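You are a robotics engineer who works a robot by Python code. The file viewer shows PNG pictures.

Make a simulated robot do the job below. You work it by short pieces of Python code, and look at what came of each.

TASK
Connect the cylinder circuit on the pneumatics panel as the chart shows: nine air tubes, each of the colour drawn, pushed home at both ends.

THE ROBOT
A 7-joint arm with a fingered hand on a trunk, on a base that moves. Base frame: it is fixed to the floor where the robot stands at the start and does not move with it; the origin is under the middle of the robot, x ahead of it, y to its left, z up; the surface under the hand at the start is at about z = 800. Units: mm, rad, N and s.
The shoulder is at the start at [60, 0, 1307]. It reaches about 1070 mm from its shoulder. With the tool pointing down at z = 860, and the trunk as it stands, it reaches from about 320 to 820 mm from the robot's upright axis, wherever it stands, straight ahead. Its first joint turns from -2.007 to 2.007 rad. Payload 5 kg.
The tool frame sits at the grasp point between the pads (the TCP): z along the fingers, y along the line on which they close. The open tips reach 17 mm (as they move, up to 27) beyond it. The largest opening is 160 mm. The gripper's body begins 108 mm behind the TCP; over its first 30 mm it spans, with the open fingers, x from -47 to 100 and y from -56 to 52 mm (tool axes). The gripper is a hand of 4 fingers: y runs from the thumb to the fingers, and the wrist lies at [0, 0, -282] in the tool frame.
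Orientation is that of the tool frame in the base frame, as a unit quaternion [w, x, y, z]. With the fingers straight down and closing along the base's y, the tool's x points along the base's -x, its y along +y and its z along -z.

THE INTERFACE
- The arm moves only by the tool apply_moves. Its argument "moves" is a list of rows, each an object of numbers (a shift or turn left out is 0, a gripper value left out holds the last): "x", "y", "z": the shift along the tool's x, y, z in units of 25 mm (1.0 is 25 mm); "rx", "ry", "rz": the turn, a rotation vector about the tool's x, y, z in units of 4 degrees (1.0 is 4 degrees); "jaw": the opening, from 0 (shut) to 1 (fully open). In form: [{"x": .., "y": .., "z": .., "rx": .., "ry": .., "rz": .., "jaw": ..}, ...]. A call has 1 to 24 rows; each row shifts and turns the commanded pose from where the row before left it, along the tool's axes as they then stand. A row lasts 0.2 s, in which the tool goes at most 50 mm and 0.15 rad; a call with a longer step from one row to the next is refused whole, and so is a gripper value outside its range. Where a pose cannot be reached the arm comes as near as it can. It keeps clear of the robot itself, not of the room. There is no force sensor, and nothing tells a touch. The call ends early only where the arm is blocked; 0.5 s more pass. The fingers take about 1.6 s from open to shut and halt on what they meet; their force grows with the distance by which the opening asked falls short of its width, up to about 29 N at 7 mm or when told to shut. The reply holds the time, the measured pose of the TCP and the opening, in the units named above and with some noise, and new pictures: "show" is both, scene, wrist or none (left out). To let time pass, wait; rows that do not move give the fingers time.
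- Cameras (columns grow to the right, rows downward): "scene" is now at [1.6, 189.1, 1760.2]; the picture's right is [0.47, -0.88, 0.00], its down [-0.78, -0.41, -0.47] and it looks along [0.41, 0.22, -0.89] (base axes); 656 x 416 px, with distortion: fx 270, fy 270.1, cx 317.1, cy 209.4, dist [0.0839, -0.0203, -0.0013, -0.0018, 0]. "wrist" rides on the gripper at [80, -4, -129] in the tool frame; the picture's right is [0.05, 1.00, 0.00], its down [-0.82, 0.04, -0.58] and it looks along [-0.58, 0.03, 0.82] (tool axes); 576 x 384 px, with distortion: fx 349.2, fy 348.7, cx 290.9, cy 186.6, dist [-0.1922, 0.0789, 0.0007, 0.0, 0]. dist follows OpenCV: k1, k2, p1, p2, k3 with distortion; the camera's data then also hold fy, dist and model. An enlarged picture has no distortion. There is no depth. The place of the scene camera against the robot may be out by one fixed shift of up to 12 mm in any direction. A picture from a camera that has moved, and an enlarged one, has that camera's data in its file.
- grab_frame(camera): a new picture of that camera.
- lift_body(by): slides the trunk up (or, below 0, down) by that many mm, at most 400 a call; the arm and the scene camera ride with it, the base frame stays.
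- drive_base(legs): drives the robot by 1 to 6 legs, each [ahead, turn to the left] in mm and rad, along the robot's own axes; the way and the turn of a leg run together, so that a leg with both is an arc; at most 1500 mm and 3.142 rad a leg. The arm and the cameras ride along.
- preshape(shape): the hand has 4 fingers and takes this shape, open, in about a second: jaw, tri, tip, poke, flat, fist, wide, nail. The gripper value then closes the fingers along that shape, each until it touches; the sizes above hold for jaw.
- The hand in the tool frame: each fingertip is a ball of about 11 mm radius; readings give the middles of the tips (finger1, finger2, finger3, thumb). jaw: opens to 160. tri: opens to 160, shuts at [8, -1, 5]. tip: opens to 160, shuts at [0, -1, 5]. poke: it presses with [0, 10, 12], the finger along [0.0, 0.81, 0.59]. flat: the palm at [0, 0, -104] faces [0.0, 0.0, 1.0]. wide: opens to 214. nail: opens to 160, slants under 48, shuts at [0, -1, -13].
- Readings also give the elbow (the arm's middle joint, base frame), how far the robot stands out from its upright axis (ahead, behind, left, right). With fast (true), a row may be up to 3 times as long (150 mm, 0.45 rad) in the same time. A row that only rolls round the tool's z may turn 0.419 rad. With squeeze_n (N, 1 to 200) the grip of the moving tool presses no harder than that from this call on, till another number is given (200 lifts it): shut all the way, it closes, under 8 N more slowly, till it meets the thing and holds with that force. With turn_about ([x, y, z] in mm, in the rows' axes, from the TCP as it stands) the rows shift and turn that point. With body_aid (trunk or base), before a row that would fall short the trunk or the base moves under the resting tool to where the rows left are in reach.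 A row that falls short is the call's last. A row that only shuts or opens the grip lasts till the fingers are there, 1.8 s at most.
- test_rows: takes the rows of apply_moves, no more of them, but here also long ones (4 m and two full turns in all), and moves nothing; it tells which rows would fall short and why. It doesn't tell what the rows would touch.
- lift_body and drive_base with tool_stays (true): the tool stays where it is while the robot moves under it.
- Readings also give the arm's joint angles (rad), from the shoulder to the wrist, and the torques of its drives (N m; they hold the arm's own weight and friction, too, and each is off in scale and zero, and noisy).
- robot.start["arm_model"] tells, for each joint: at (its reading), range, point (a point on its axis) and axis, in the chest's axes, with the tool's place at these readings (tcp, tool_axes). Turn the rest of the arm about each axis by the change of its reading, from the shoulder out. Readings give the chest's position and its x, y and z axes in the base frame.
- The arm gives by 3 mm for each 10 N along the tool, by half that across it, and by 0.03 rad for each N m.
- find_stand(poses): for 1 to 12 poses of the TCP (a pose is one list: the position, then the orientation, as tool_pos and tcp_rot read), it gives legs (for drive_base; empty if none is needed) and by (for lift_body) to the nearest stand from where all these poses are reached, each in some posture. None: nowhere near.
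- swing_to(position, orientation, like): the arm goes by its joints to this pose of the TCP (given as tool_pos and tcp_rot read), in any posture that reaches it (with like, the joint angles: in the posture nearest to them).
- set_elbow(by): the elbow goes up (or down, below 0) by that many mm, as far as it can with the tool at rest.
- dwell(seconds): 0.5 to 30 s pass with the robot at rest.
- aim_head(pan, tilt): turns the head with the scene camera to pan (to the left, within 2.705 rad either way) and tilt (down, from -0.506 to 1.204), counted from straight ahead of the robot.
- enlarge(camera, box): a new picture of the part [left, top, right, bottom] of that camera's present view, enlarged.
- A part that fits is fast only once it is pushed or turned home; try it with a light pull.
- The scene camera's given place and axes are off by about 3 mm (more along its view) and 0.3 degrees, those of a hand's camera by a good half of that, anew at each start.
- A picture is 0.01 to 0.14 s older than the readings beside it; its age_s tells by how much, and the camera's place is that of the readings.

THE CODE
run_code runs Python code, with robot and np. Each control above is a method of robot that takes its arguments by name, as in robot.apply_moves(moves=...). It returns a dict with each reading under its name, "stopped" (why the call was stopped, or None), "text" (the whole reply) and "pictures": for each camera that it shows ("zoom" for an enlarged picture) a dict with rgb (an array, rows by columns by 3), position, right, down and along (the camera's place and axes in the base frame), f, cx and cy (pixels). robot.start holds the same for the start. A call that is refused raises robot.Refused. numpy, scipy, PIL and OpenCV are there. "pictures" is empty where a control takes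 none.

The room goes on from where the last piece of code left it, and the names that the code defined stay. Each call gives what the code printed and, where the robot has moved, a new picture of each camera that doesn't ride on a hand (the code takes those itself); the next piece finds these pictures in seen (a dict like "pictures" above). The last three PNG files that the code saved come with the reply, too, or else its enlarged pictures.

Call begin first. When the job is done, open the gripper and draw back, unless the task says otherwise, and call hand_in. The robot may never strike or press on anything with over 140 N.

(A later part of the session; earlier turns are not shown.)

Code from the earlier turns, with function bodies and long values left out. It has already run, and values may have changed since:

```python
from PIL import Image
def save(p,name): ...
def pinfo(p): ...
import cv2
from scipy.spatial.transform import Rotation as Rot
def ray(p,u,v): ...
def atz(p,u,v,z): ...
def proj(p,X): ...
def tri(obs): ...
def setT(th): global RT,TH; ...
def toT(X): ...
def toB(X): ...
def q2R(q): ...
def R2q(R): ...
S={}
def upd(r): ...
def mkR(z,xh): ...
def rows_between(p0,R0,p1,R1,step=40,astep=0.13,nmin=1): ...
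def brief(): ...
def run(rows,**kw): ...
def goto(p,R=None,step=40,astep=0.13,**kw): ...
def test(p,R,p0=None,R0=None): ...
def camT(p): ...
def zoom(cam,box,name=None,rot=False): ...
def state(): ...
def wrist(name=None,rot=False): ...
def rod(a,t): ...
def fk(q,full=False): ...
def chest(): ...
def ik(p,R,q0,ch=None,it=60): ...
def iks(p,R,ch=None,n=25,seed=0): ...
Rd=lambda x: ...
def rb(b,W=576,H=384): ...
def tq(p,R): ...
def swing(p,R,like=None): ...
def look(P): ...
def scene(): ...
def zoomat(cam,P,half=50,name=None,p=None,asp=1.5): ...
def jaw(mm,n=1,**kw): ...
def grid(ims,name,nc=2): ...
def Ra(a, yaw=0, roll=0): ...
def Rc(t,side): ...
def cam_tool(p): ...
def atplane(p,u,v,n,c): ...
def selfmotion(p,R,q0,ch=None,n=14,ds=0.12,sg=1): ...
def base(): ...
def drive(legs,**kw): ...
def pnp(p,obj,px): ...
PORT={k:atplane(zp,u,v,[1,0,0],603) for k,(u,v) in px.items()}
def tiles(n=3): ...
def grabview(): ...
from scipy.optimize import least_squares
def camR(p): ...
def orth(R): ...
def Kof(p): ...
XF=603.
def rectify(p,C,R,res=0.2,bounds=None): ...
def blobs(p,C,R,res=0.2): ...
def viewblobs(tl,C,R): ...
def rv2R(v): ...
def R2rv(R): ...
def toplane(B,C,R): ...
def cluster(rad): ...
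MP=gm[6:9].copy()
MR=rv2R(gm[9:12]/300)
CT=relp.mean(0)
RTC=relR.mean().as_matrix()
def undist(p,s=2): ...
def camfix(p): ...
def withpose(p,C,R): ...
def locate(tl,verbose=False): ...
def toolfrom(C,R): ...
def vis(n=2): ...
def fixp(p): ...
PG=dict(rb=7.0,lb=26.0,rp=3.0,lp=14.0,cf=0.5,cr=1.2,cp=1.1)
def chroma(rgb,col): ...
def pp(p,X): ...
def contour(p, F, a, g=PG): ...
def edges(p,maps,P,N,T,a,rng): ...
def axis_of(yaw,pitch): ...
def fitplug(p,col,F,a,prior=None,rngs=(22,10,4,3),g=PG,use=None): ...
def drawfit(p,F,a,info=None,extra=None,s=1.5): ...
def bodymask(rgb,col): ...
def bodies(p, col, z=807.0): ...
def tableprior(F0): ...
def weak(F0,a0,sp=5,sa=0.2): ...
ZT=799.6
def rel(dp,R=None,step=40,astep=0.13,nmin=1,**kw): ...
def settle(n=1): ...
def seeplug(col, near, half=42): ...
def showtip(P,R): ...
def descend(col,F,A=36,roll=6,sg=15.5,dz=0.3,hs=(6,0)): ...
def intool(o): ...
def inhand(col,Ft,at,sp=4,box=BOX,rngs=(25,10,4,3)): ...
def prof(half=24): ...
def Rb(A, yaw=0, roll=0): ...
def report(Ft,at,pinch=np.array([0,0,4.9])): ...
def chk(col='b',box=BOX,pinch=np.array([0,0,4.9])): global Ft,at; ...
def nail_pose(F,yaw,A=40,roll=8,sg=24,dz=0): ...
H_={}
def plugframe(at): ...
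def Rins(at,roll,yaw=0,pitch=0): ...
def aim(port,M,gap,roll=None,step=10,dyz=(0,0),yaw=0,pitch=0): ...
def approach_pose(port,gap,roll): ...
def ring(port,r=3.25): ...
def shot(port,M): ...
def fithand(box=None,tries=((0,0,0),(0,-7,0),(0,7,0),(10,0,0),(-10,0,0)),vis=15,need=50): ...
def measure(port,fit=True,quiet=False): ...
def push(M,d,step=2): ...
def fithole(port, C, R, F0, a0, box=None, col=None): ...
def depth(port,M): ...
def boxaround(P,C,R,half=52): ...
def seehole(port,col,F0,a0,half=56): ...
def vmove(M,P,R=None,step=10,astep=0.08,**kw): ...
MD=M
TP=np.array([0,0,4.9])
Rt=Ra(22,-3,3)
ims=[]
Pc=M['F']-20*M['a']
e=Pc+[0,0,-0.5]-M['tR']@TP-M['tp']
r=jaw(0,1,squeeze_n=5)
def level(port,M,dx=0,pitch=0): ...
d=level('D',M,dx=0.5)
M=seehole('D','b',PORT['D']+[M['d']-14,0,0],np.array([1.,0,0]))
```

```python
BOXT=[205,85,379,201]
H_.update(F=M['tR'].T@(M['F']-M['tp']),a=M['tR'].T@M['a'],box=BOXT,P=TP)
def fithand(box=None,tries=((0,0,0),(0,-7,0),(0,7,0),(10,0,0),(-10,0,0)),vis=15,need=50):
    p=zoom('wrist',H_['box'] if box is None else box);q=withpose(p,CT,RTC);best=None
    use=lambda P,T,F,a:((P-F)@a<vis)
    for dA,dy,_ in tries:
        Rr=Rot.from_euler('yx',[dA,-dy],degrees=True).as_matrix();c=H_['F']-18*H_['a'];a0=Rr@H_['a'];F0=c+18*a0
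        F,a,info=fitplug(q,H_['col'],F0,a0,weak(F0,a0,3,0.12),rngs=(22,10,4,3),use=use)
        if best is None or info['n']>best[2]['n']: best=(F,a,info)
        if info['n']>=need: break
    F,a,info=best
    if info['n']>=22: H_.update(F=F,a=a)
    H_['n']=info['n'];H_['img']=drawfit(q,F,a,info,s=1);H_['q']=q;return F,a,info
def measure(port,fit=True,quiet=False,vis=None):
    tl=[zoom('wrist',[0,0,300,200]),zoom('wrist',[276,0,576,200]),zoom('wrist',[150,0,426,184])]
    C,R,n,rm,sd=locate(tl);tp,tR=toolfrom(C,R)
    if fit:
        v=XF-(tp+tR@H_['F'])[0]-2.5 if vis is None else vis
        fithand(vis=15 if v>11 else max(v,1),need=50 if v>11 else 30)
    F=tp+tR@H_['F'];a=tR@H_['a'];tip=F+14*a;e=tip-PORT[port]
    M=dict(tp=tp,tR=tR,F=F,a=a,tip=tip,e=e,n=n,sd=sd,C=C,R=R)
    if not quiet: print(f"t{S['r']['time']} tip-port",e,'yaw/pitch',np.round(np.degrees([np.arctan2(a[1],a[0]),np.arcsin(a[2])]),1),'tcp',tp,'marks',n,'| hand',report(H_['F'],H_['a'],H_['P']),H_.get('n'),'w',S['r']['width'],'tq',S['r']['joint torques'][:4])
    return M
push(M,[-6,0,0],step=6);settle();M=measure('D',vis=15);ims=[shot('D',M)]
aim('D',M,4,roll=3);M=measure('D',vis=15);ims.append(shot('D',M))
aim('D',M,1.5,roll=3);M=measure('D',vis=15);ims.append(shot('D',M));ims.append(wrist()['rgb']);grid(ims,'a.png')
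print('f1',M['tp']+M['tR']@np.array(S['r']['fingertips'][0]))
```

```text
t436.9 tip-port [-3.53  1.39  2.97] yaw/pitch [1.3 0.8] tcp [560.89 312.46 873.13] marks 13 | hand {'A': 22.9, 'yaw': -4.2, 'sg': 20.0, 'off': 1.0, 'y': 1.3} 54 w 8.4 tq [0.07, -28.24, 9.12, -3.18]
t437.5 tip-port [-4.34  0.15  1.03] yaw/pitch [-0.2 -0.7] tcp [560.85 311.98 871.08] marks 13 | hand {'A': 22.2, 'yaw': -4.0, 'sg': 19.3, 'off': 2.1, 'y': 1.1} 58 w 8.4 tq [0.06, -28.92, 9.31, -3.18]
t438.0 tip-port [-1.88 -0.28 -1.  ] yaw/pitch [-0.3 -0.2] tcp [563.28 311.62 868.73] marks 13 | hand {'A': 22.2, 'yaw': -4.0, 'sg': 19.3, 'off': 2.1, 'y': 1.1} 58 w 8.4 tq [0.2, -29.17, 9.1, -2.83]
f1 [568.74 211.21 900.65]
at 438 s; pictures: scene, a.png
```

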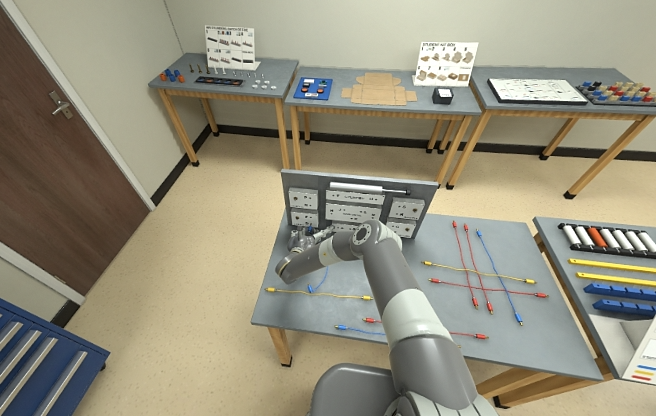

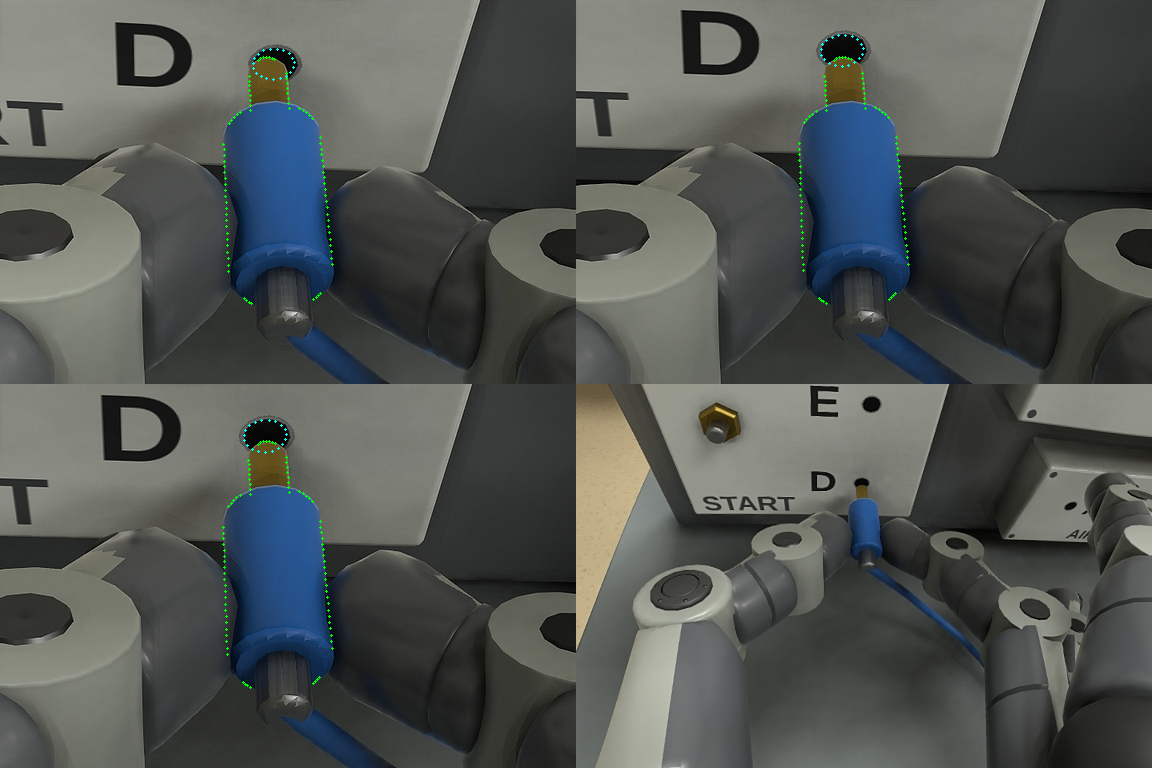

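```python
run([dict(jaw=0)]+[dict(x=0)]*3,squeeze_n=14);M=measure('D',vis=15)
aim('D',M,1.0);M=measure('D',vis=15);ims=[shot('D',M)]
for d in (4,3,3):
    push(M,[d,0,0]);M=measure('D');ims.append(shot('D',M))
grid(ims,'a.png')
```

```text
t438.8 tip-port [-2.63 -0.02 -0.37] yaw/pitch [ 0.4 -0.4] tcp [563.17 311.52 869.15] marks 12 | hand {'A': 22.0, 'yaw': -4.7, 'sg': 18.7, 'off': 2.4, 'y': 1.2} 54 w 9.3 tq [-0.09, -28.78, 8.99, -2.86]
t439.4 tip-port [0.24 0.18 0.14] yaw/pitch [ 0.5 -0.5] tcp [565.93 311.71 869.79] marks 11 | hand {'A': 22.0, 'yaw': -4.7, 'sg': 18.8, 'off': 2.3, 'y': 1.2} 53 w 9.3 tq [-0.21, -29.15, 9.24, -2.94]
t440.1 tip-port [ 4.76 -0.25  0.25] yaw/pitch [1.2 6.1] tcp [568.74 311.64 869.46] marks 11 | hand {'A': 28.6, 'yaw': -5.0, 'sg': 20.6, 'off': 1.2, 'y': 1.8} 46 w 9.3 tq [0.23, -29.79, 9.03, -4.32]
t440.7 tip-port [ 5.27 -0.12  0.07] yaw/pitch [1.4 7.3] tcp [569.29 311.94 869.25] marks 11 | hand {'A': 30.0, 'yaw': -5.2, 'sg': 20.5, 'off': 2.0, 'y': 2.1} 37 w 9.4 tq [1.55, -32.69, 9.01, -6.55]
t441.3 tip-port [5.25 0.15 1.14] yaw/pitch [ 2.  12.4] tcp [569.73 312.23 868.49] marks 11 | hand {'A': 35.2, 'yaw': -5.4, 'sg': 20.1, 'off': 3.2, 'y': 2.3} 38 w 9.2 tq [2.5, -34.6, 9.19, -8.91]
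at 441 s; pictures: scene, a.png
```

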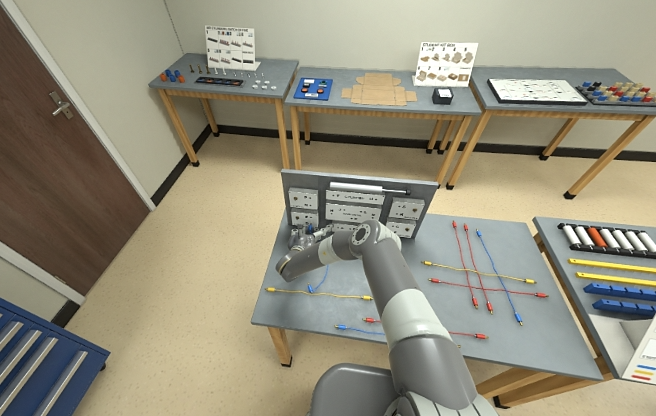

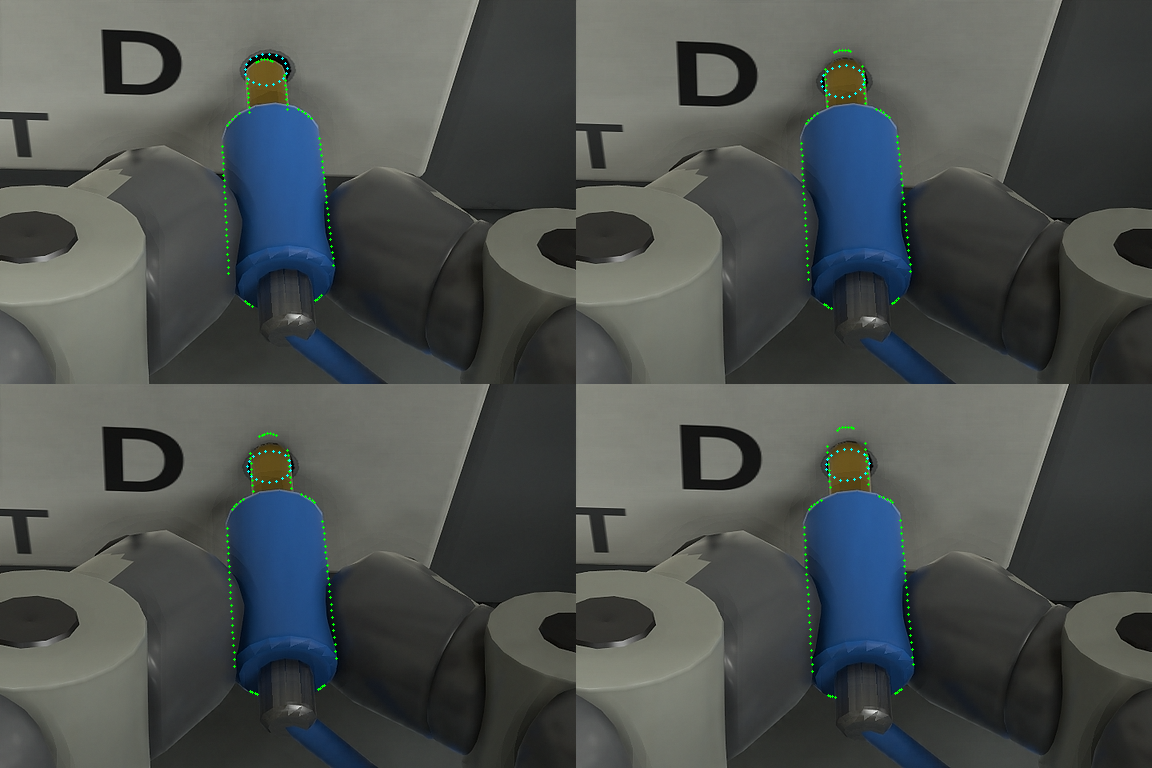

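```python
def contour(p,F,a,g=PG):
    v=np.array(p['position'])-F;vp=v-a*(v@a);D=np.linalg.norm(vp);e1=vp/D;e2=np.cross(a,e1);P=[];N=[];T=[]
    def side(r,ss,t):
        for sg in(1,-1):
            n=e1*(r/D)+sg*e2*np.sqrt(1-(r/D)**2)
            for s in ss: P.append(F+a*s+n*r);N.append(n);T.append(t)
    def arc(r,s,far,dirn,ths,t):
        for th in ths:
            n=(-1 if far else 1)*e1*np.cos(th)+e2*np.sin(th);P.append(F+a*s+n*r);N.append(a*dirn);T.append(t)
    side(g['rb'],np.linspace(-g['lb']+2.0,-1.2,22),0)
    side(g['rp'],np.linspace(5,g['lp']-2,8),1)
    behind=(v@a)<0;rear=(v+a*g['lb'])@a<0
    arc(g['rb']-g['cf']*0.5,-g['cf']*0.3,not behind,1,np.radians([-66,-58,-50,-42,-34,-16,0,16,34,42,50,58,66]),2)
    cs=abs((v+a*g['lb'])@a)/np.linalg.norm(v+a*g['lb'])
    arc(g['rb']-g['cr'],-g['lb'],rear,-1,np.radians([-66,-60,-54,-48,48,54,60,66]),3)
    arc(g['rp']-g['cp'],g['lp'],not (v-a*g['lp'])@a<0,1,np.radians([-45,-30,-15,0,15,30,45]),4)
    return np.array(P),np.array(N),np.array(T)
def segdist_ray(C,P,A_,B_):
    d=P-C;d/=np.linalg.norm(d,axis=1)[:,None];best=np.full(len(P),1e9)
    for t in np.linspace(0,1,7):
        X=A_+t*(B_-A_)-C;best=np.minimum(best,np.linalg.norm(np.cross(X[None],d),axis=1))
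    return best
def fingermask(P,C=None):
    ft=np.array(S['r']['fingertips']);f2,th=ft[1],ft[3];nail=S['r']['shape']=='nail'
    k2=f2+([0,25,-9] if nail else [0,20,-20]);kt=th+([0,-25,-7] if nail else [0,-14,-21])
    C=CT if C is None else C
    return (segdist_ray(C,P,f2,k2)>12.2)&(segdist_ray(C,P,th,kt)>14.0)
def fithand(box=None,tries=((0,0,0),(0,-7,0),(0,7,0),(10,0,0),(-10,0,0)),vis=15,need=0.7,extra=None,p=None):
    p=zoom('wrist',H_['box'] if box is None else box) if p is None else p;q=withpose(p,CT,RTC);best=None
    use=lambda P,T,F,a:((P-F)@a<vis)&fingermask(P)
    for dA,dy,_ in tries:
        Rr=Rot.from_euler('yx',[dA,-dy],degrees=True).as_matrix();c=H_['F']-18*H_['a'];a0=Rr@H_['a'];F0=c+18*a0
        pr=weak(F0,a0,3,0.12);prior=pr if extra is None else (lambda F,a:np.r_[pr(F,a),extra(F,a)])
        F,a,info=fitplug(q,H_['col'],F0,a0,prior,rngs=(22,10,4,3),use=use)
        P,N,T=contour(q,F,a);info['tot']=int(use(P,T,F,a).sum())
        if best is None or info['n']>best[2]['n']: best=(F,a,info)
        if info['n']>=need*info['tot']: break
    F,a,info=best
    if info['n']>=18: H_.update(F=F,a=a)
    H_['n']=(info['n'],info['tot']);H_['img']=drawfit(q,F,a,info,s=1.5);H_['q']=q;H_['info']=info;return F,a,info
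def med(info): return [round(float(np.median(info['r'][info['T']==t])),2) if (info['T']==t).any() else None for t in range(5)]
def world(port,M):
    F=M['tp']+M['tR']@H_['F'];a=M['tR']@H_['a'];M.update(F=F,a=a,tip=F+14*a,e=F+14*a-PORT[port])
    print('tip-port',M['e'],'yaw/pitch',np.round(np.degrees([np.arctan2(a[1],a[0]),np.arcsin(a[2])]),1),report(H_['F'],H_['a'],H_['P']),H_['n'],med(H_['info']))
fithand();world('D',M);ims=[H_['img']]
touch=lambda M,x=0.0,s=0.05:(lambda F,a:[((M['tp']+M['tR']@(F+14*a))[0]-XF-x)/s])
fithand(extra=touch(M,0.5));world('D',M);ims.append(H_['img']);grid(ims,'a.png')
```

```text
tip-port [ 3.61 -0.28 -0.62] yaw/pitch [-0.3  1.3] {'A': 23.9, 'yaw': -3.9, 'sg': 18.4, 'off': 1.9, 'y': 1.7} (44, 56) [0.34, -0.39, -0.21, -3.44, 0.25]
tip-port [0.51 0.18 2.29] yaw/pitch [0.2 0.3] {'A': 23.0, 'yaw': -4.4, 'sg': 15.3, 'off': 5.3, 'y': 1.7} (40, 55) [0.71, 0.11, 0.1, 5.36, 0.06]
at 441 s; pictures: a.png
```

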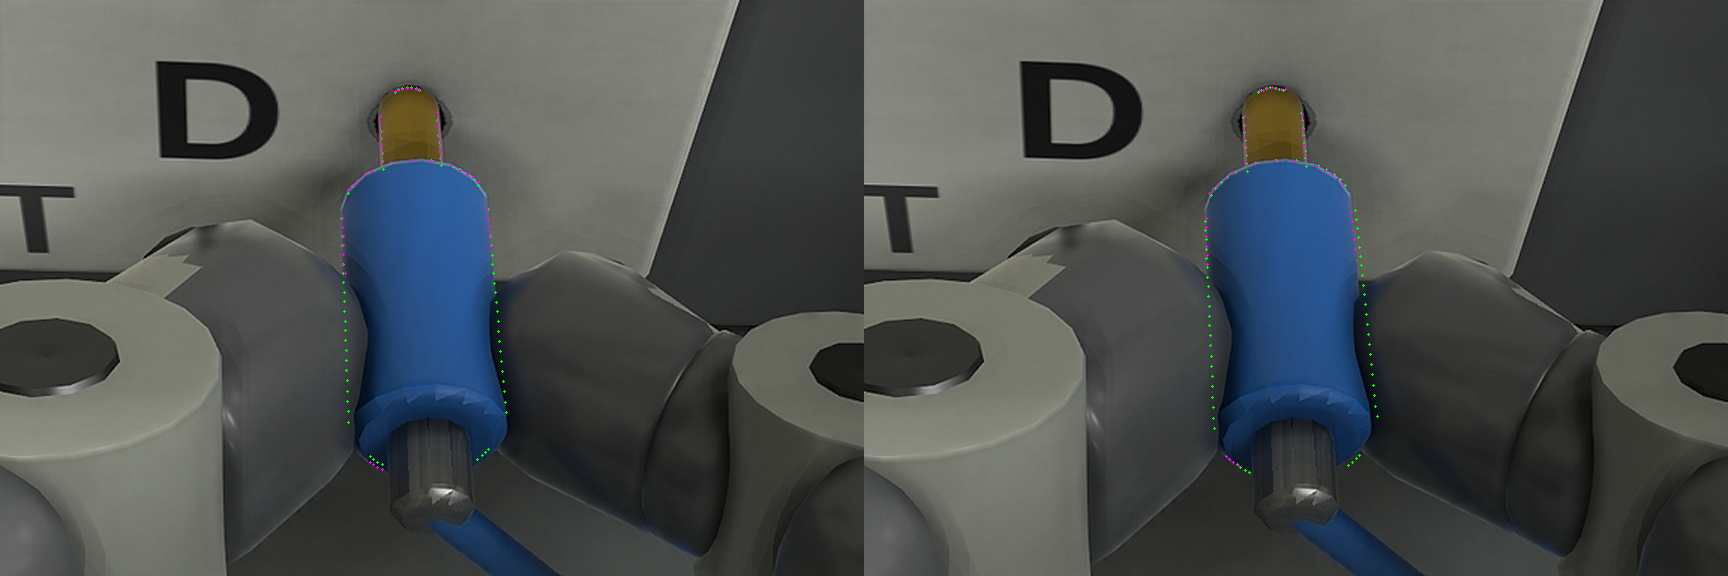

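```python
Mc=dict(M);zc1=zoom('wrist',[248,92,344,156]);zc2=zoom('wrist',[248,130,344,194])
push(M,[-14,0,0],step=5);settle()
zf1=zoom('wrist',[248,92,344,156]);zf2=zoom('wrist',[248,130,344,194])
grid([zc1['rgb'],zf1['rgb'],zc2['rgb'],zf2['rgb']],'a.png')
M=measure('D',vis=15);print(med(H_['info']))
zoomat('scene',[590,300,880],30,'b.png')
```

```text
t442.8 tip-port [-4.08  0.76  0.1 ] yaw/pitch [ 0.8 -0.6] tcp [562.18 312.3  869.24] marks 12 | hand {'A': 21.8, 'yaw': -5.1, 'sg': 18.2, 'off': 2.9, 'y': 1.4} (45, 53) w 9.0 tq [-0.15, -28.62, 8.88, -3.02]
[0.57, -0.2, -0.3, -0.44, 0.43]
at 443 s; pictures: scene, a.png, b.png
```

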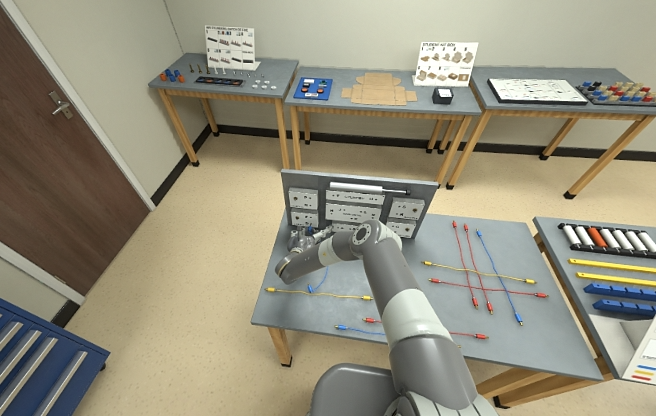

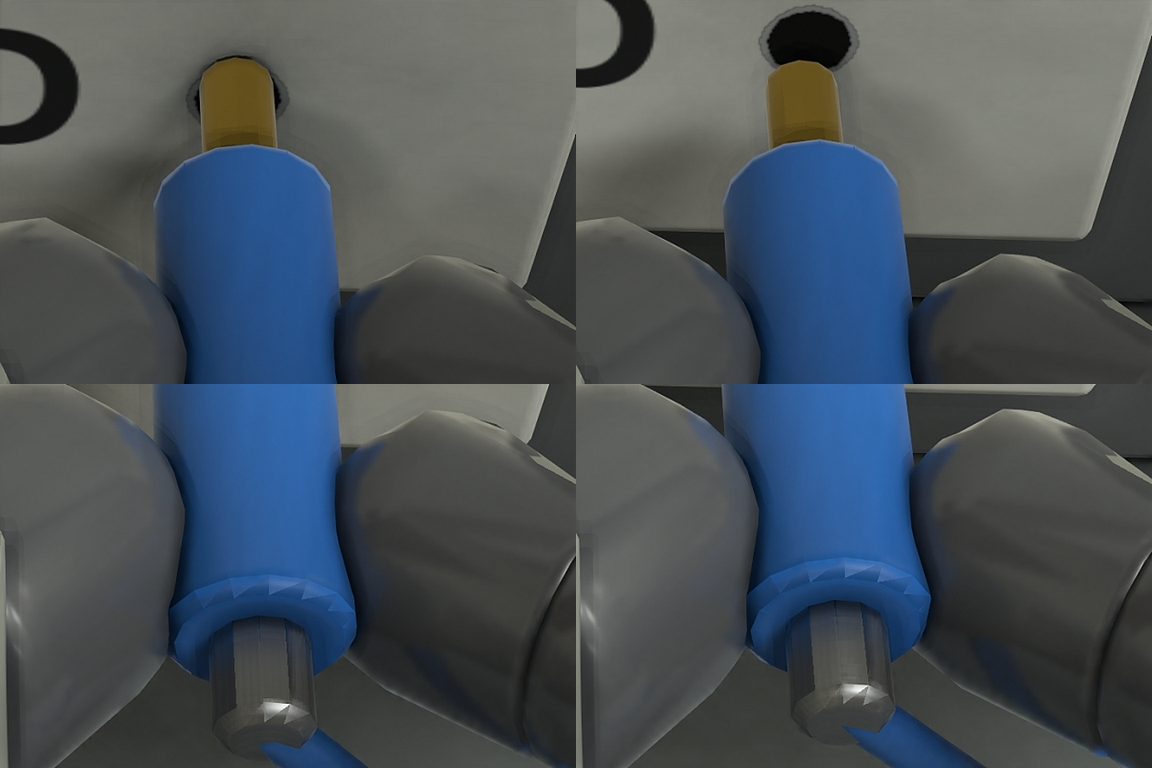

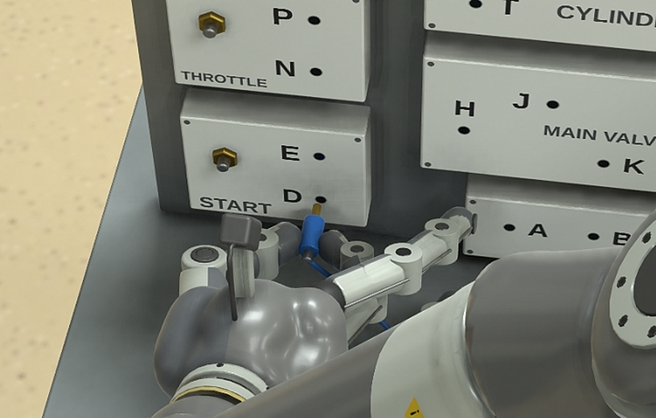

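```python
im=zf1['rgb'].astype(int)
for y in (205,230):
    print('L',[tuple(int(v) for v in im[y-2:y+3,x].mean(0)) for x in range(142,160)])
    print('R',[tuple(int(v) for v in im[y-2:y+3,x].mean(0)) for x in range(316,334)])
print('top',[tuple(int(v) for v in im[y,243:248].mean(0)) for y in range(134,150)])
print('tip',[tuple(int(v) for v in im[y,224:229].mean(0)) for y in range(54,68)])
q=withpose(zf1,CT,RTC);print(zf1['f'],np.linalg.norm(H_['F']-CT))
Image.fromarray(drawfit(q,H_['F'],H_['a'],None,s=3)[100:900,350:1100]).save('a.png')
```

```text
L [(97, 99, 91), (96, 97, 90), (95, 96, 90), (93, 96, 93), (92, 98, 103), (88, 96, 108), (75, 85, 99), (62, 74, 90), (59, 72, 90), (56, 70, 91), (54, 68, 91), (50, 66, 91), (49, 66, 93), (46, 66, 93), (45, 64, 93), (45, 65, 94), (43, 63, 93), (43, 63, 94)]
R [(56, 94, 150), (57, 94, 149), (59, 95, 149), (61, 96, 149), (64, 98, 149), (66, 98, 148), (71, 100, 145), (79, 101, 135), (91, 103, 118), (99, 103, 103), (104, 106, 99), (107, 108, 100), (107, 108, 100), (106, 107, 99), (107, 108, 100), (107, 109, 101), (106, 108, 100), (107, 108, 100)]
L [(66, 67, 62), (67, 67, 62), (68, 68, 64), (68, 69, 64), (67, 68, 64), (63, 66, 66), (69, 74, 79), (63, 70, 79), (59, 66, 78), (56, 64, 77), (53, 63, 77), (51, 62, 78), (49, 62, 79), (47, 61, 80), (46, 61, 81), (44, 59, 82), (43, 59, 84), (42, 59, 85)]
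R [(49, 91, 149), (51, 92, 149), (52, 92, 149), (53, 92, 147), (54, 92, 147), (56, 93, 146), (59, 93, 146), (61, 94, 145), (63, 95, 144), (65, 94, 140), (72, 95, 130), (90, 104, 120), (102, 107, 108), (105, 106, 100), (106, 107, 100), (107, 108, 101), (106, 108, 100), (106, 108, 100)]
top [(77, 62, 20), (78, 62, 20), (79, 62, 21), (75, 60, 22), (67, 57, 30), (90, 92, 89), (105, 121, 145), (79, 106, 147), (60, 94, 143), (50, 89, 143), (43, 85, 143), (43, 86, 146), (42, 87, 148), (42, 87, 148), (42, 87, 148), (43, 88, 148)]
tip [(4, 4, 5), (5, 4, 5), (5, 5, 5), (4, 4, 4), (4, 3, 1), (5, 1, 0), (58, 47, 22), (107, 91, 51), (105, 85, 38), (100, 81, 30), (101, 81, 29), (102, 81, 29), (102, 81, 29), (102, 81, 28)]
2036.0 165.22863980162728
at 443 s; pictures: a.png
```

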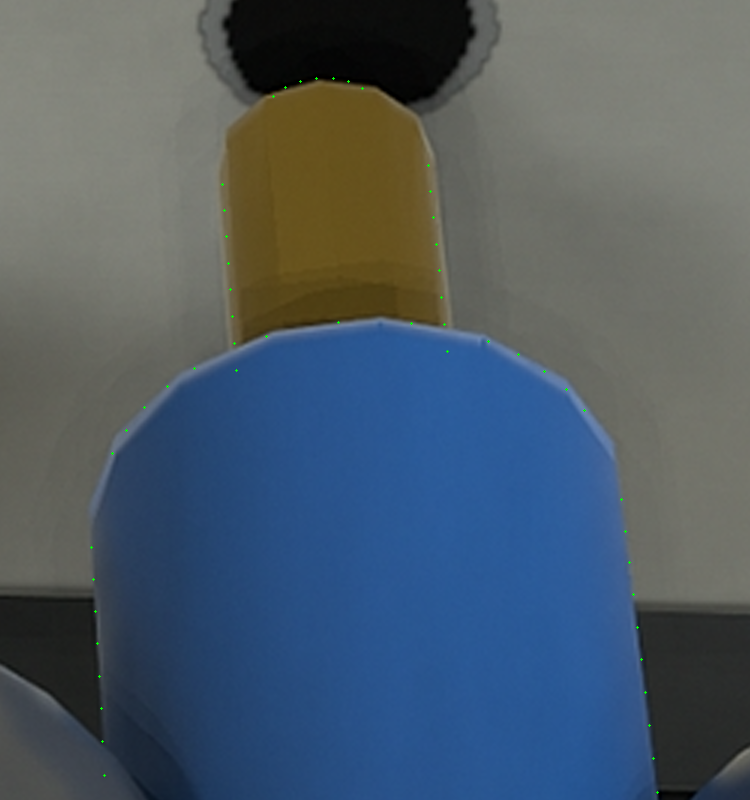

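```python
H_['k']=0.971
def measure(port,fit=True,quiet=False,vis=None):
    tl=[zoom('wrist',[0,0,300,200]),zoom('wrist',[276,0,576,200]),zoom('wrist',[150,0,426,184])]
    C,R,n,rm,sd=locate(tl);tp,tR=toolfrom(C,R);k=H_.get('k',1.0)
    if fit:
        v=XF-(tp+tR@(CT+k*(H_['F']-CT)))[0]-2.5 if vis is None else vis
        fithand(vis=15 if v>11 else max(v,1))
    H_['Ft']=CT+k*(H_['F']-CT);H_['tip']=CT+k*(H_['F']+14*H_['a']-CT)
    F=tp+tR@H_['Ft'];a=tR@H_['a'];tip=tp+tR@H_['tip'];e=tip-PORT[port]
    M=dict(tp=tp,tR=tR,F=F,a=a,tip=tip,e=e,n=n,sd=sd,C=C,R=R)
    if not quiet: print(f"t{S['r']['time']} tip-port",e,'yaw/pitch',np.round(np.degrees([np.arctan2(a[1],a[0]),np.arcsin(a[2])]),1),'tcp',tp,'marks',n,'| hand',report(H_['Ft'],H_['a'],H_['P']),H_.get('n'),'w',S['r']['width'],'tq',S['r']['joint torques'][:4])
    return M
def aim(port,M,gap,roll=None,step=10,dyz=(0,0),yaw=0,pitch=0):
    R1=M['tR'] if roll is None else Rins(H_['a'],roll,yaw,pitch)
    tp1=PORT[port]+[-gap,dyz[0],dyz[1]]-R1@H_['tip']
    return run(rows_between(M['tp'],M['tR'],tp1,R1,step=step,astep=0.08)+[dict(x=0)])
def shot(port,M,box=[238,88,352,164]):
    q=withpose(zoom('wrist',box),M['C'],M['R']);return drawfit(q,None,None,None,ring(port)[::2],s=1)
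M=measure('D',vis=15)
for k in range(3):
    aim('D',M,1.5,roll=3);M=measure('D',vis=15)
    if np.linalg.norm(M['e'][1:])<0.5: break
ims=[shot('D',M)]
for d in (4,3,3):
    push(M,[d,0,0]);M=measure('D');ims.append(shot('D',M))
grid(ims,'a.png')
```

```text
t442.8 tip-port [-7.63  1.24  3.54] yaw/pitch [ 0.9 -0.6] tcp [562.18 312.3  869.24] marks 12 | hand {'A': 21.9, 'yaw': -5.2, 'sg': 15.0, 'off': 6.3, 'y': 1.1} (44, 53) w 9.0 tq [-0.15, -28.62, 8.88, -3.02]
t443.4 tip-port [-0.04  0.43 -0.81] yaw/pitch [ 0.3 -0.1] tcp [568.73 311.99 865.68] marks 11 | hand {'A': 21.8, 'yaw': -5.2, 'sg': 16.1, 'off': 5.2, 'y': 1.2} (42, 54) w 9.0 tq [0.29, -29.28, 8.65, -2.85]
t443.9 tip-port [-1.37 -0.44  0.67] yaw/pitch [-0.1  0.4] tcp [567.45 311.37 866.85] marks 11 | hand {'A': 21.9, 'yaw': -5.2, 'sg': 16.1, 'off': 5.2, 'y': 1.2} (42, 54) w 9.0 tq [-0.44, -28.11, 9.05, -3.33]
t444.8 tip-port [-2.43  0.08 -0.56] yaw/pitch [-0.1 -0.1] tcp [566.45 311.9  865.82] marks 11 | hand {'A': 21.9, 'yaw': -5.2, 'sg': 16.0, 'off': 5.3, 'y': 1.2} (42, 54) w 9.0 tq [0.01, -28.76, 8.82, -3.08]
t445.5 tip-port [2.84 0.08 2.09] yaw/pitch [0.7 7.8] tcp [571.23 311.54 866.02] marks 11 | hand {'A': 29.8, 'yaw': -5.6, 'sg': 17.3, 'off': 3.5, 'y': 1.3} (38, 38) w 9.8 tq [0.51, -28.95, 8.18, -2.91]
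t446.2 tip-port [4.08 0.12 2.13] yaw/pitch [0.2 7.6] tcp [572.62 311.83 866.21] marks 11 | hand {'A': 29.6, 'yaw': -5.1, 'sg': 17.1, 'off': 3.5, 'y': 1.3} (34, 34) w 9.6 tq [0.71, -30.14, 8.77, -4.06]
t447.0 tip-port [6.16 0.02 2.05] yaw/pitch [0.3 7.7] tcp [574.8  311.58 865.97] marks 11 | hand {'A': 29.7, 'yaw': -5.1, 'sg': 17.0, 'off': 3.7, 'y': 1.1} (30, 30) w 9.7 tq [1.38, -30.63, 8.34, -5.0]
at 447 s; pictures: scene, a.png
```

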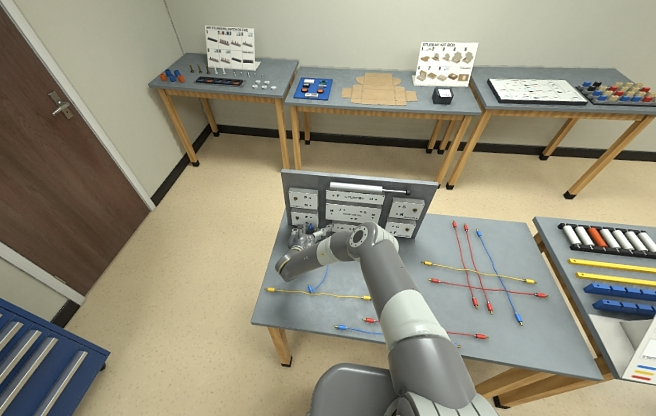

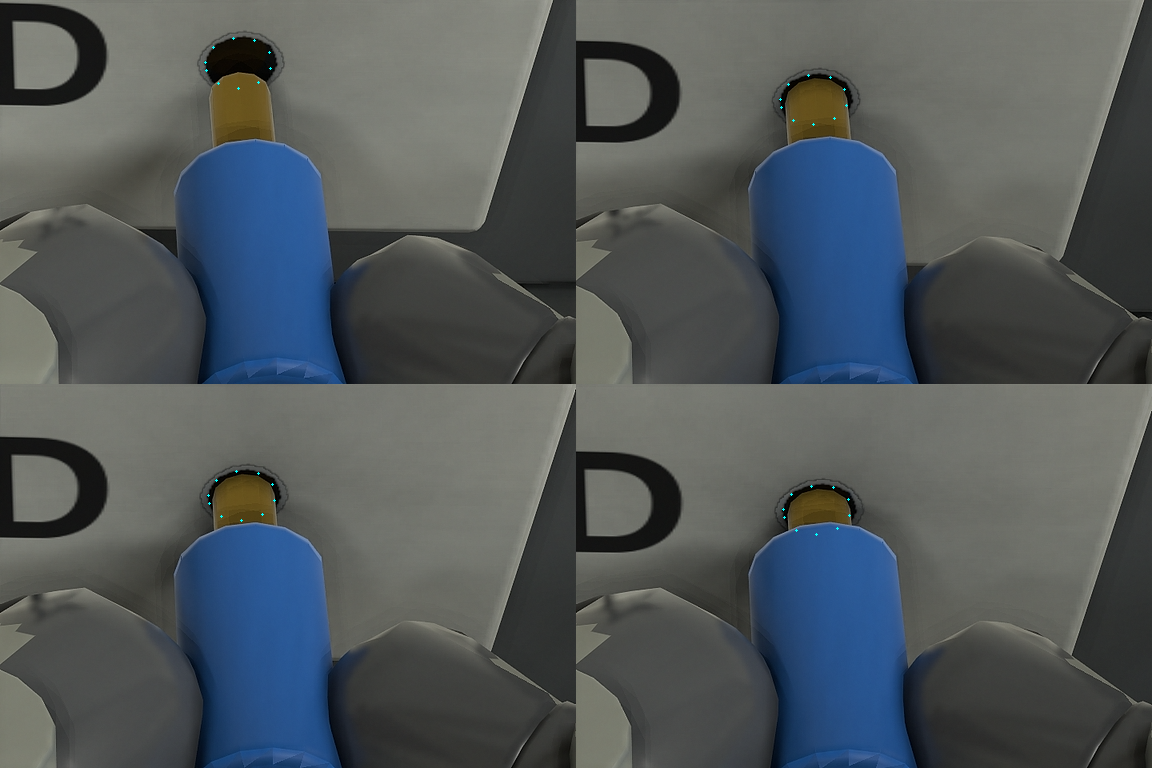

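```python
ims=[]
for d in (3,3,3,3):
    push(M,[d,0,0]);M=measure('D');ims.append(shot('D',M,[226,88,364,180]))
grid(ims,'a.png');print(S['r']['fingertips'])
```

```text
t447.7 tip-port [7.91 0.16 2.27] yaw/pitch [0.7 8.4] tcp [576.87 311.57 865.7 ] marks 10 | hand {'A': 30.5, 'yaw': -5.5, 'sg': 16.8, 'off': 3.8, 'y': 1.2} (29, 30) w 9.7 tq [1.2, -30.85, 8.15, -5.4]
t448.2 tip-port [7.97 0.85 3.  ] yaw/pitch [1.9 8.3] tcp [578.14 312.04 865.49] marks 9 | hand {'A': 30.6, 'yaw': -6.6, 'sg': 15.7, 'off': 4.9, 'y': 1.7} (27, 29) w 10.4 tq [2.05, -32.56, 8.33, -6.87]
t448.7 tip-port [8.96 0.93 3.11] yaw/pitch [2.4 8.9] tcp [579.71 312.19 865.21] marks 7 | hand {'A': 31.2, 'yaw': -7.1, 'sg': 15.2, 'off': 5.1, 'y': 2.0} (27, 30) w 11.1 tq [3.33, -34.47, 8.2, -8.44]
t449.3 tip-port [13.98  0.04  2.2 ] yaw/pitch [0.8 8.1] tcp [583.68 311.7  865.64] marks 7 | hand {'A': 30.3, 'yaw': -5.5, 'sg': 16.1, 'off': 4.1, 'y': 1.5} (30, 32) w 11.5 tq [3.47, -34.12, 7.54, -8.28]
[[29.8, 94.3, 4.1], [-0.4, 14.7, 4.7], [-30.3, 95.1, 4.2], [-1.3, -16.7, 3.2]]
at 449 s; pictures: scene, a.png
```

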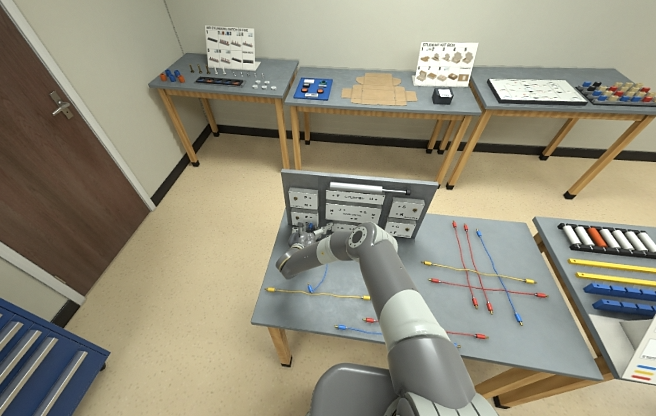

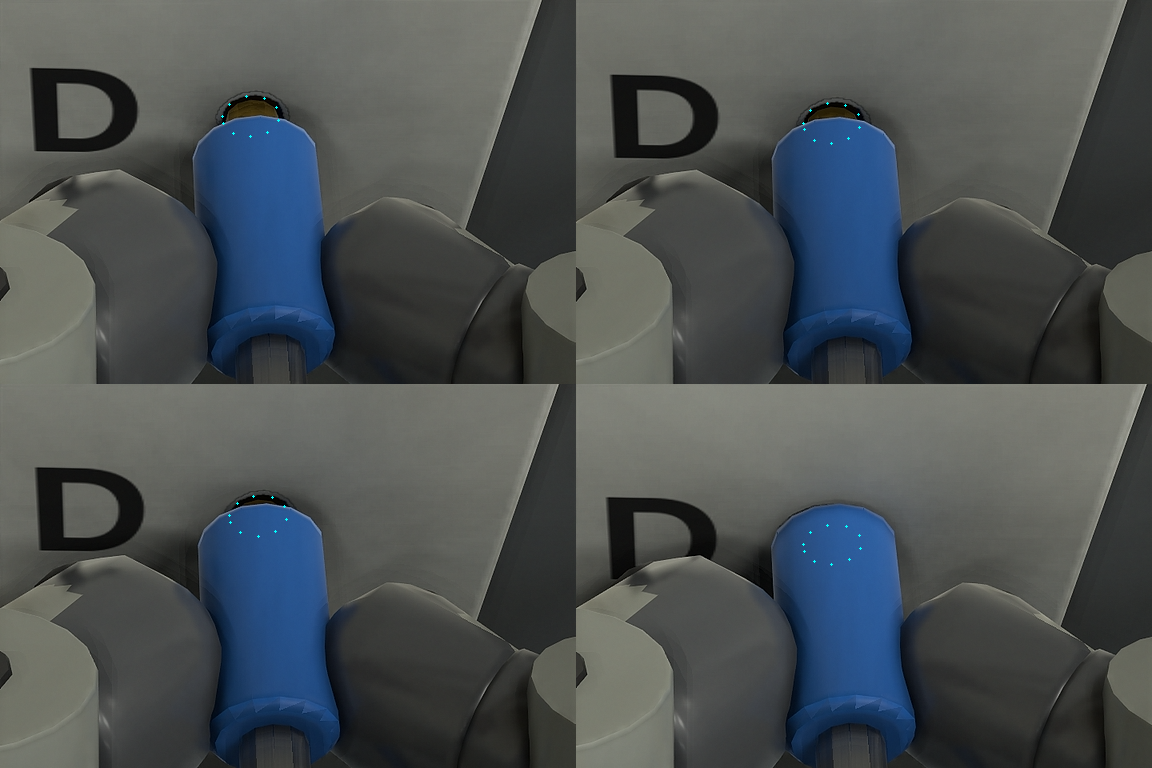

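```python
ims=[]
push(M,[2,0,0]);M=measure('D')
push(M,[-10.5,0,0],step=3);M=measure('D');ims.append(shot('D',M,[226,88,364,180]))
push(M,[1.5,0,0]);jaw(22,2,squeeze_n=200)
push(M,[-12,0,22],step=8);settle()
Mh=seehole('D','b',PORT['D'].copy(),np.array([1.,0,0]));ims.append(Mh['img']);ims.append(wrist()['rgb']);grid(ims,'a.png')
```

```text
t449.6 tip-port [14.33  0.16  2.36] yaw/pitch [1.2 8.5] tcp [584.12 311.77 865.8 ] marks 7 | hand {'A': 30.8, 'yaw': -5.8, 'sg': 16.0, 'off': 3.8, 'y': 1.6} (29, 29) w 11.5 tq [3.17, -34.83, 8.29, -9.36]
t450.6 tip-port [15.89 -0.71 -0.43] yaw/pitch [-1.2  3. ] tcp [583.71 311.06 865.9 ] marks 5 | hand {'A': 25.0, 'yaw': -3.5, 'sg': 17.3, 'off': 3.7, 'y': 0.5} (29, 30) w 11.0 tq [-0.12, -27.94, 8.43, -2.79]
t454.1 depth 17.4 yaw/pitch [1.1 3.8] tcp [570.14 309.48 887.56] marks 17 | tip {'A': 25.9, 'yaw': -6.2, 'sg': 30.5, 'off': 20.8, 'y': -1.2} 65 21 w 22.9 tq [-0.23, -28.35, 9.0, -3.32]
at 454 s; pictures: scene, a.png
```

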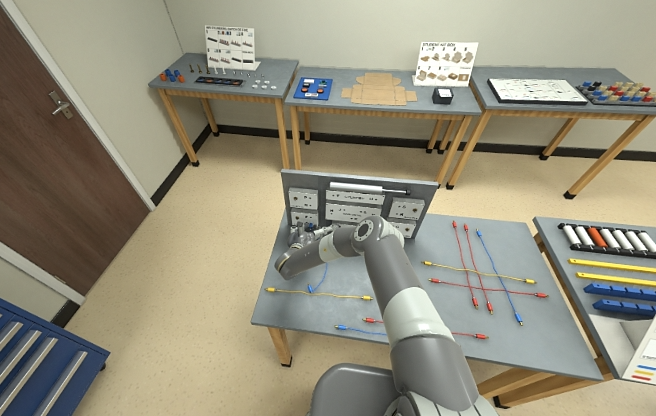

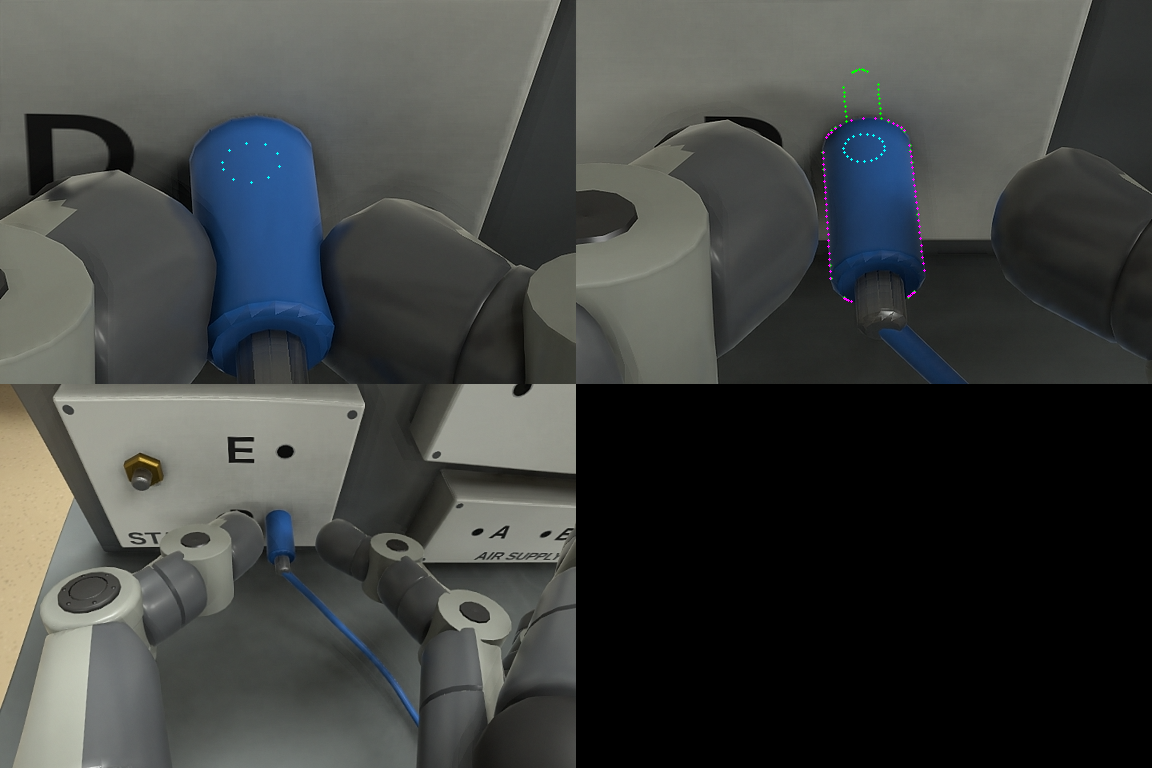

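```python
def fitplug(p,col,F,a,prior=None,rngs=(22,10,4,3),g=None,use=None):
    g=PG if g is None else g
    maps=[cv2.GaussianBlur(chroma(p['rgb'],col),(0,0),0.8),cv2.GaussianBlur(chroma(p['rgb'],'y'),(0,0),0.8)]
    x=np.r_[F,np.arctan2(a[1],a[0])*30,np.arcsin(a[2])*30]
    for rng in rngs:
        a=axis_of(x[3]/30,x[4]/30);P,N,T=contour(p,x[:3],a,g);E,n=edges(p,maps,P,N,T,a,rng);ok=~np.isnan(E[:,0])
        if use is not None: ok&=use(P,T,x[:3],a)
        c=max(1,rng/4)
        def raw(x):
            a=axis_of(x[3]/30,x[4]/30);P=contour(p,x[:3],a,g)[0];return ((pp(p,P)-E)*n).sum(1)[ok]/0.7
        def res(x):
            r=raw(x);r=np.sign(r)*c*np.sqrt(np.log1p((r/c)**2))
            return np.r_[r,prior(x[:3],axis_of(x[3]/30,x[4]/30))] if prior else r
        x=least_squares(res,x,max_nfev=30).x
    a=axis_of(x[3]/30,x[4]/30);r=raw(x)*0.7
    return x[:3],a,dict(E=E[ok],N=n[ok],ok=ok,T=T[ok],r=r,n=int((np.abs(r)<1.5).sum()))
CV=[]
def calview(port):
    settle();tl=tiles(2);C,R,n,rm,sd=locate(tl);q=withpose(zoom('wrist',boxaround(PORT[port]+[-17,0,0],C,R,44)),C,R);CV.append(q);print(C,n,sd)
jaw(70,1);rel([-20,0,20]);calview('D')
goto([555,305,905],Ra(45,0));calview('D')
goto([545,270,915],Ra(20,35));calview('D')
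goto([515,310,900],Ra(0,0));calview('D')
ims=[];fs=[]
for q in CV:
    F,a,info=fitplug(q,'b',PORT['D'].copy(),np.array([1.,0,0]),weak(PORT['D'],np.array([1.,0,0]),5,0.2),rngs=(14,6,3),use=lambda P,T,F,a:(T!=1)&(T!=4))
    print(F-PORT['D'],np.degrees([np.arctan2(a[1],a[0]),np.arcsin(a[2])]),info['n'],med(info),'k',np.linalg.norm(PORT['D']-q['position'])/np.linalg.norm(F-q['position']));ims.append(drawfit(q,F,a,info,ring('D')[::2],s=1.2));fs.append((F,a))
print(tri([(q,*pp(q,F)[0]) for q,(F,a) in zip(CV,fs)])[0]-PORT['D'],tri([(q,*pp(q,F-26.7*a)[0]) for q,(F,a) in zip(CV,fs)])[0]-PORT['D'])
grid(ims,'a.png')
```

```text
[ 461.98  327.88 1030.32] 17 0.16339385368660064
[ 519.36  302.32 1048.24] 7 0.8017165492172516
[ 452.03  223.57 1028.  ] 11 0.361041846956795
[396.78 305.09 985.62] 17 0.21512116512014792
[ 3.82 -0.72 -3.43] [1.11 3.33] 65 [-0.0, None, -0.01, 0.07, None] k 0.9765549030708205
[ 3.61  0.35 -7.13] [1.24 1.42] 65 [0.18, None, -0.09, -0.27, None] k 0.9610340325821033
[ 4.87  2.04 -4.03] [-1.02  4.02] 65 [0.06, None, 0.05, 0.08, None] k 0.9727582109541756
[ 5.23 -0.25 -2.11] [0.78 4.53] 63 [0.01, None, 0.03, 0.1, None] k 0.9769180032271472
[ 0.2  -0.29  0.63] [-25.53  -0.54  -1.17]
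at 463 s; pictures: scene, a.png
```

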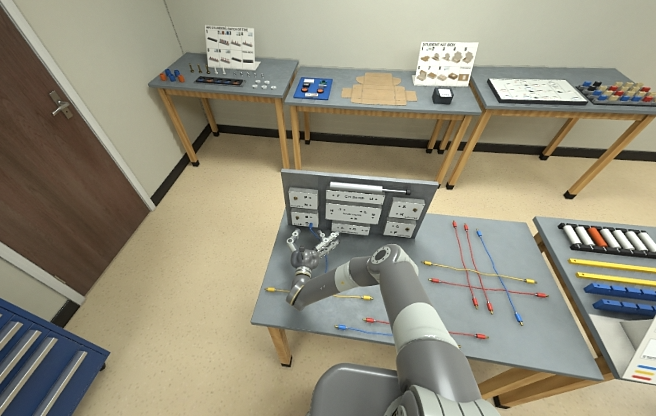

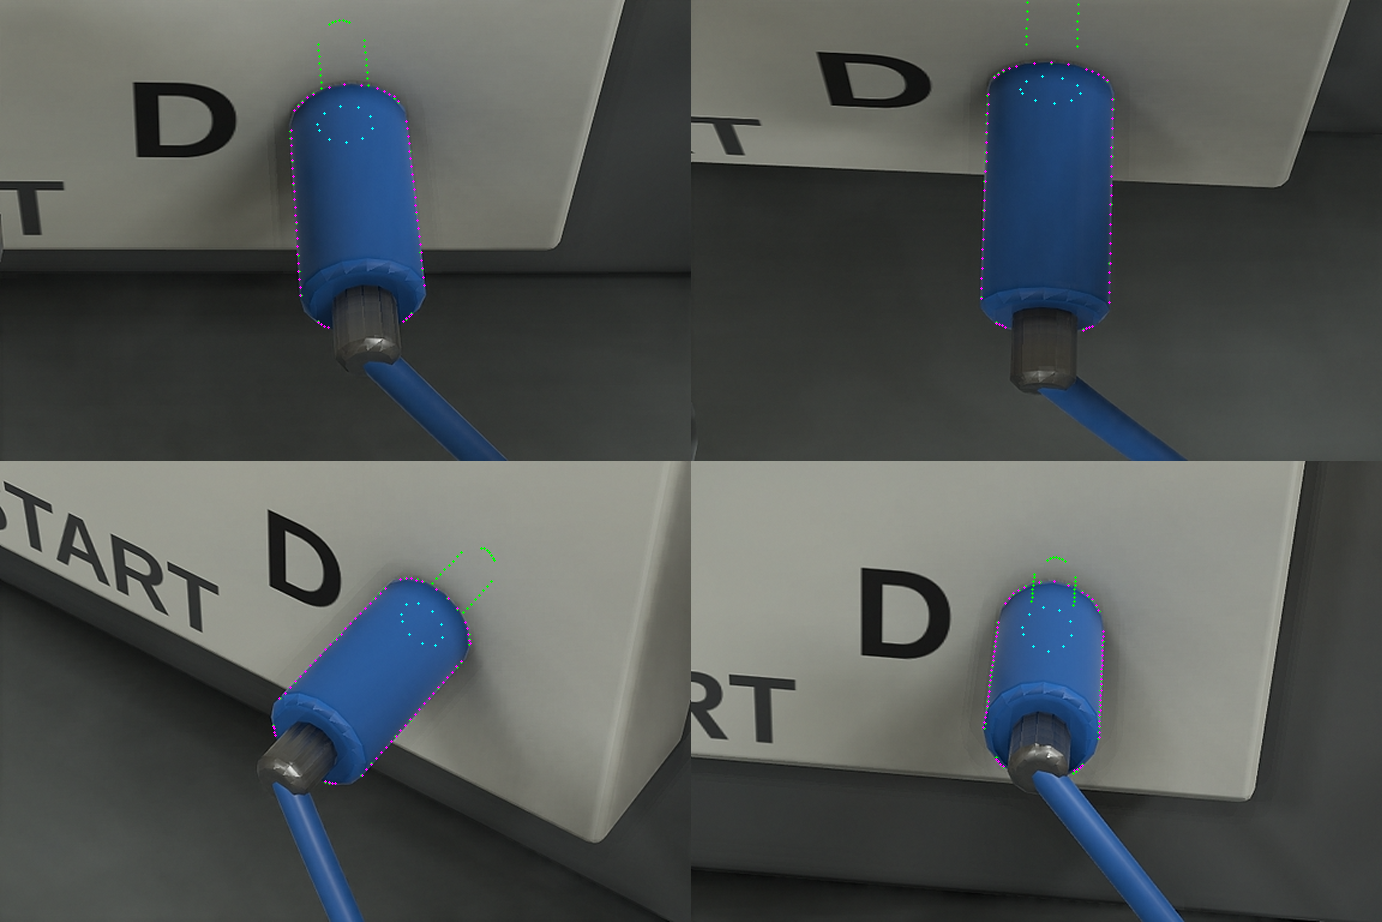

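```python
for k_ in PG: PG[k_]*=0.974
PG['lp']=13.7;LP=13.7
CT=CT+4.1*RTC[:,2];H_['k']=1.0
def fixp(p):
    R=orth(camR(p));return withpose(p,np.array(p['position'])+R@(MP+[0,0,4.1]),R@MR)
DONE=['D']
def survey(P,R,name='a.png',cols='byr'):
    goto(P,R);settle();brief();w=fixp(wrist());out=[]
    im=cv2.resize(w['rgb'],None,fx=2,fy=2,interpolation=cv2.INTER_CUBIC)
    for col in cols:
        for c,a_ in bodies(w,col,ZT+7):
            y=round(float(np.degrees(np.arctan2(a_[1],a_[0]))));print(col,c[:2],y);out.append((col,c,y))
            u=proj(w,np.array([c,c+40*a_]))*2;cv2.arrowedLine(im,tuple(int(v) for v in u[0]),tuple(int(v) for v in u[1]),(255,255,255),1)
    Image.fromarray(im).save(name);return out
goto([480,290,960],Ra(30,0));upd(robot.preshape(shape='nail'))
o_=survey([430,200,1050],Ra(52,0))
```

```text
t 467.1 T [ 427.11  200.07 1051.1 ] z [0.618, 0.006, -0.786] x [0.786, 0.004, 0.618] w 158.7 q [0.55, 1.37, 1.21, 2.16, 1.26, -1.49, 0.71] stop None
b [626.69 330.64] -177
b [317.69 270.32] 37
y [313.82  45.45] -89
r [229.5   31.89] 87
at 467 s; pictures: scene, a.png
```

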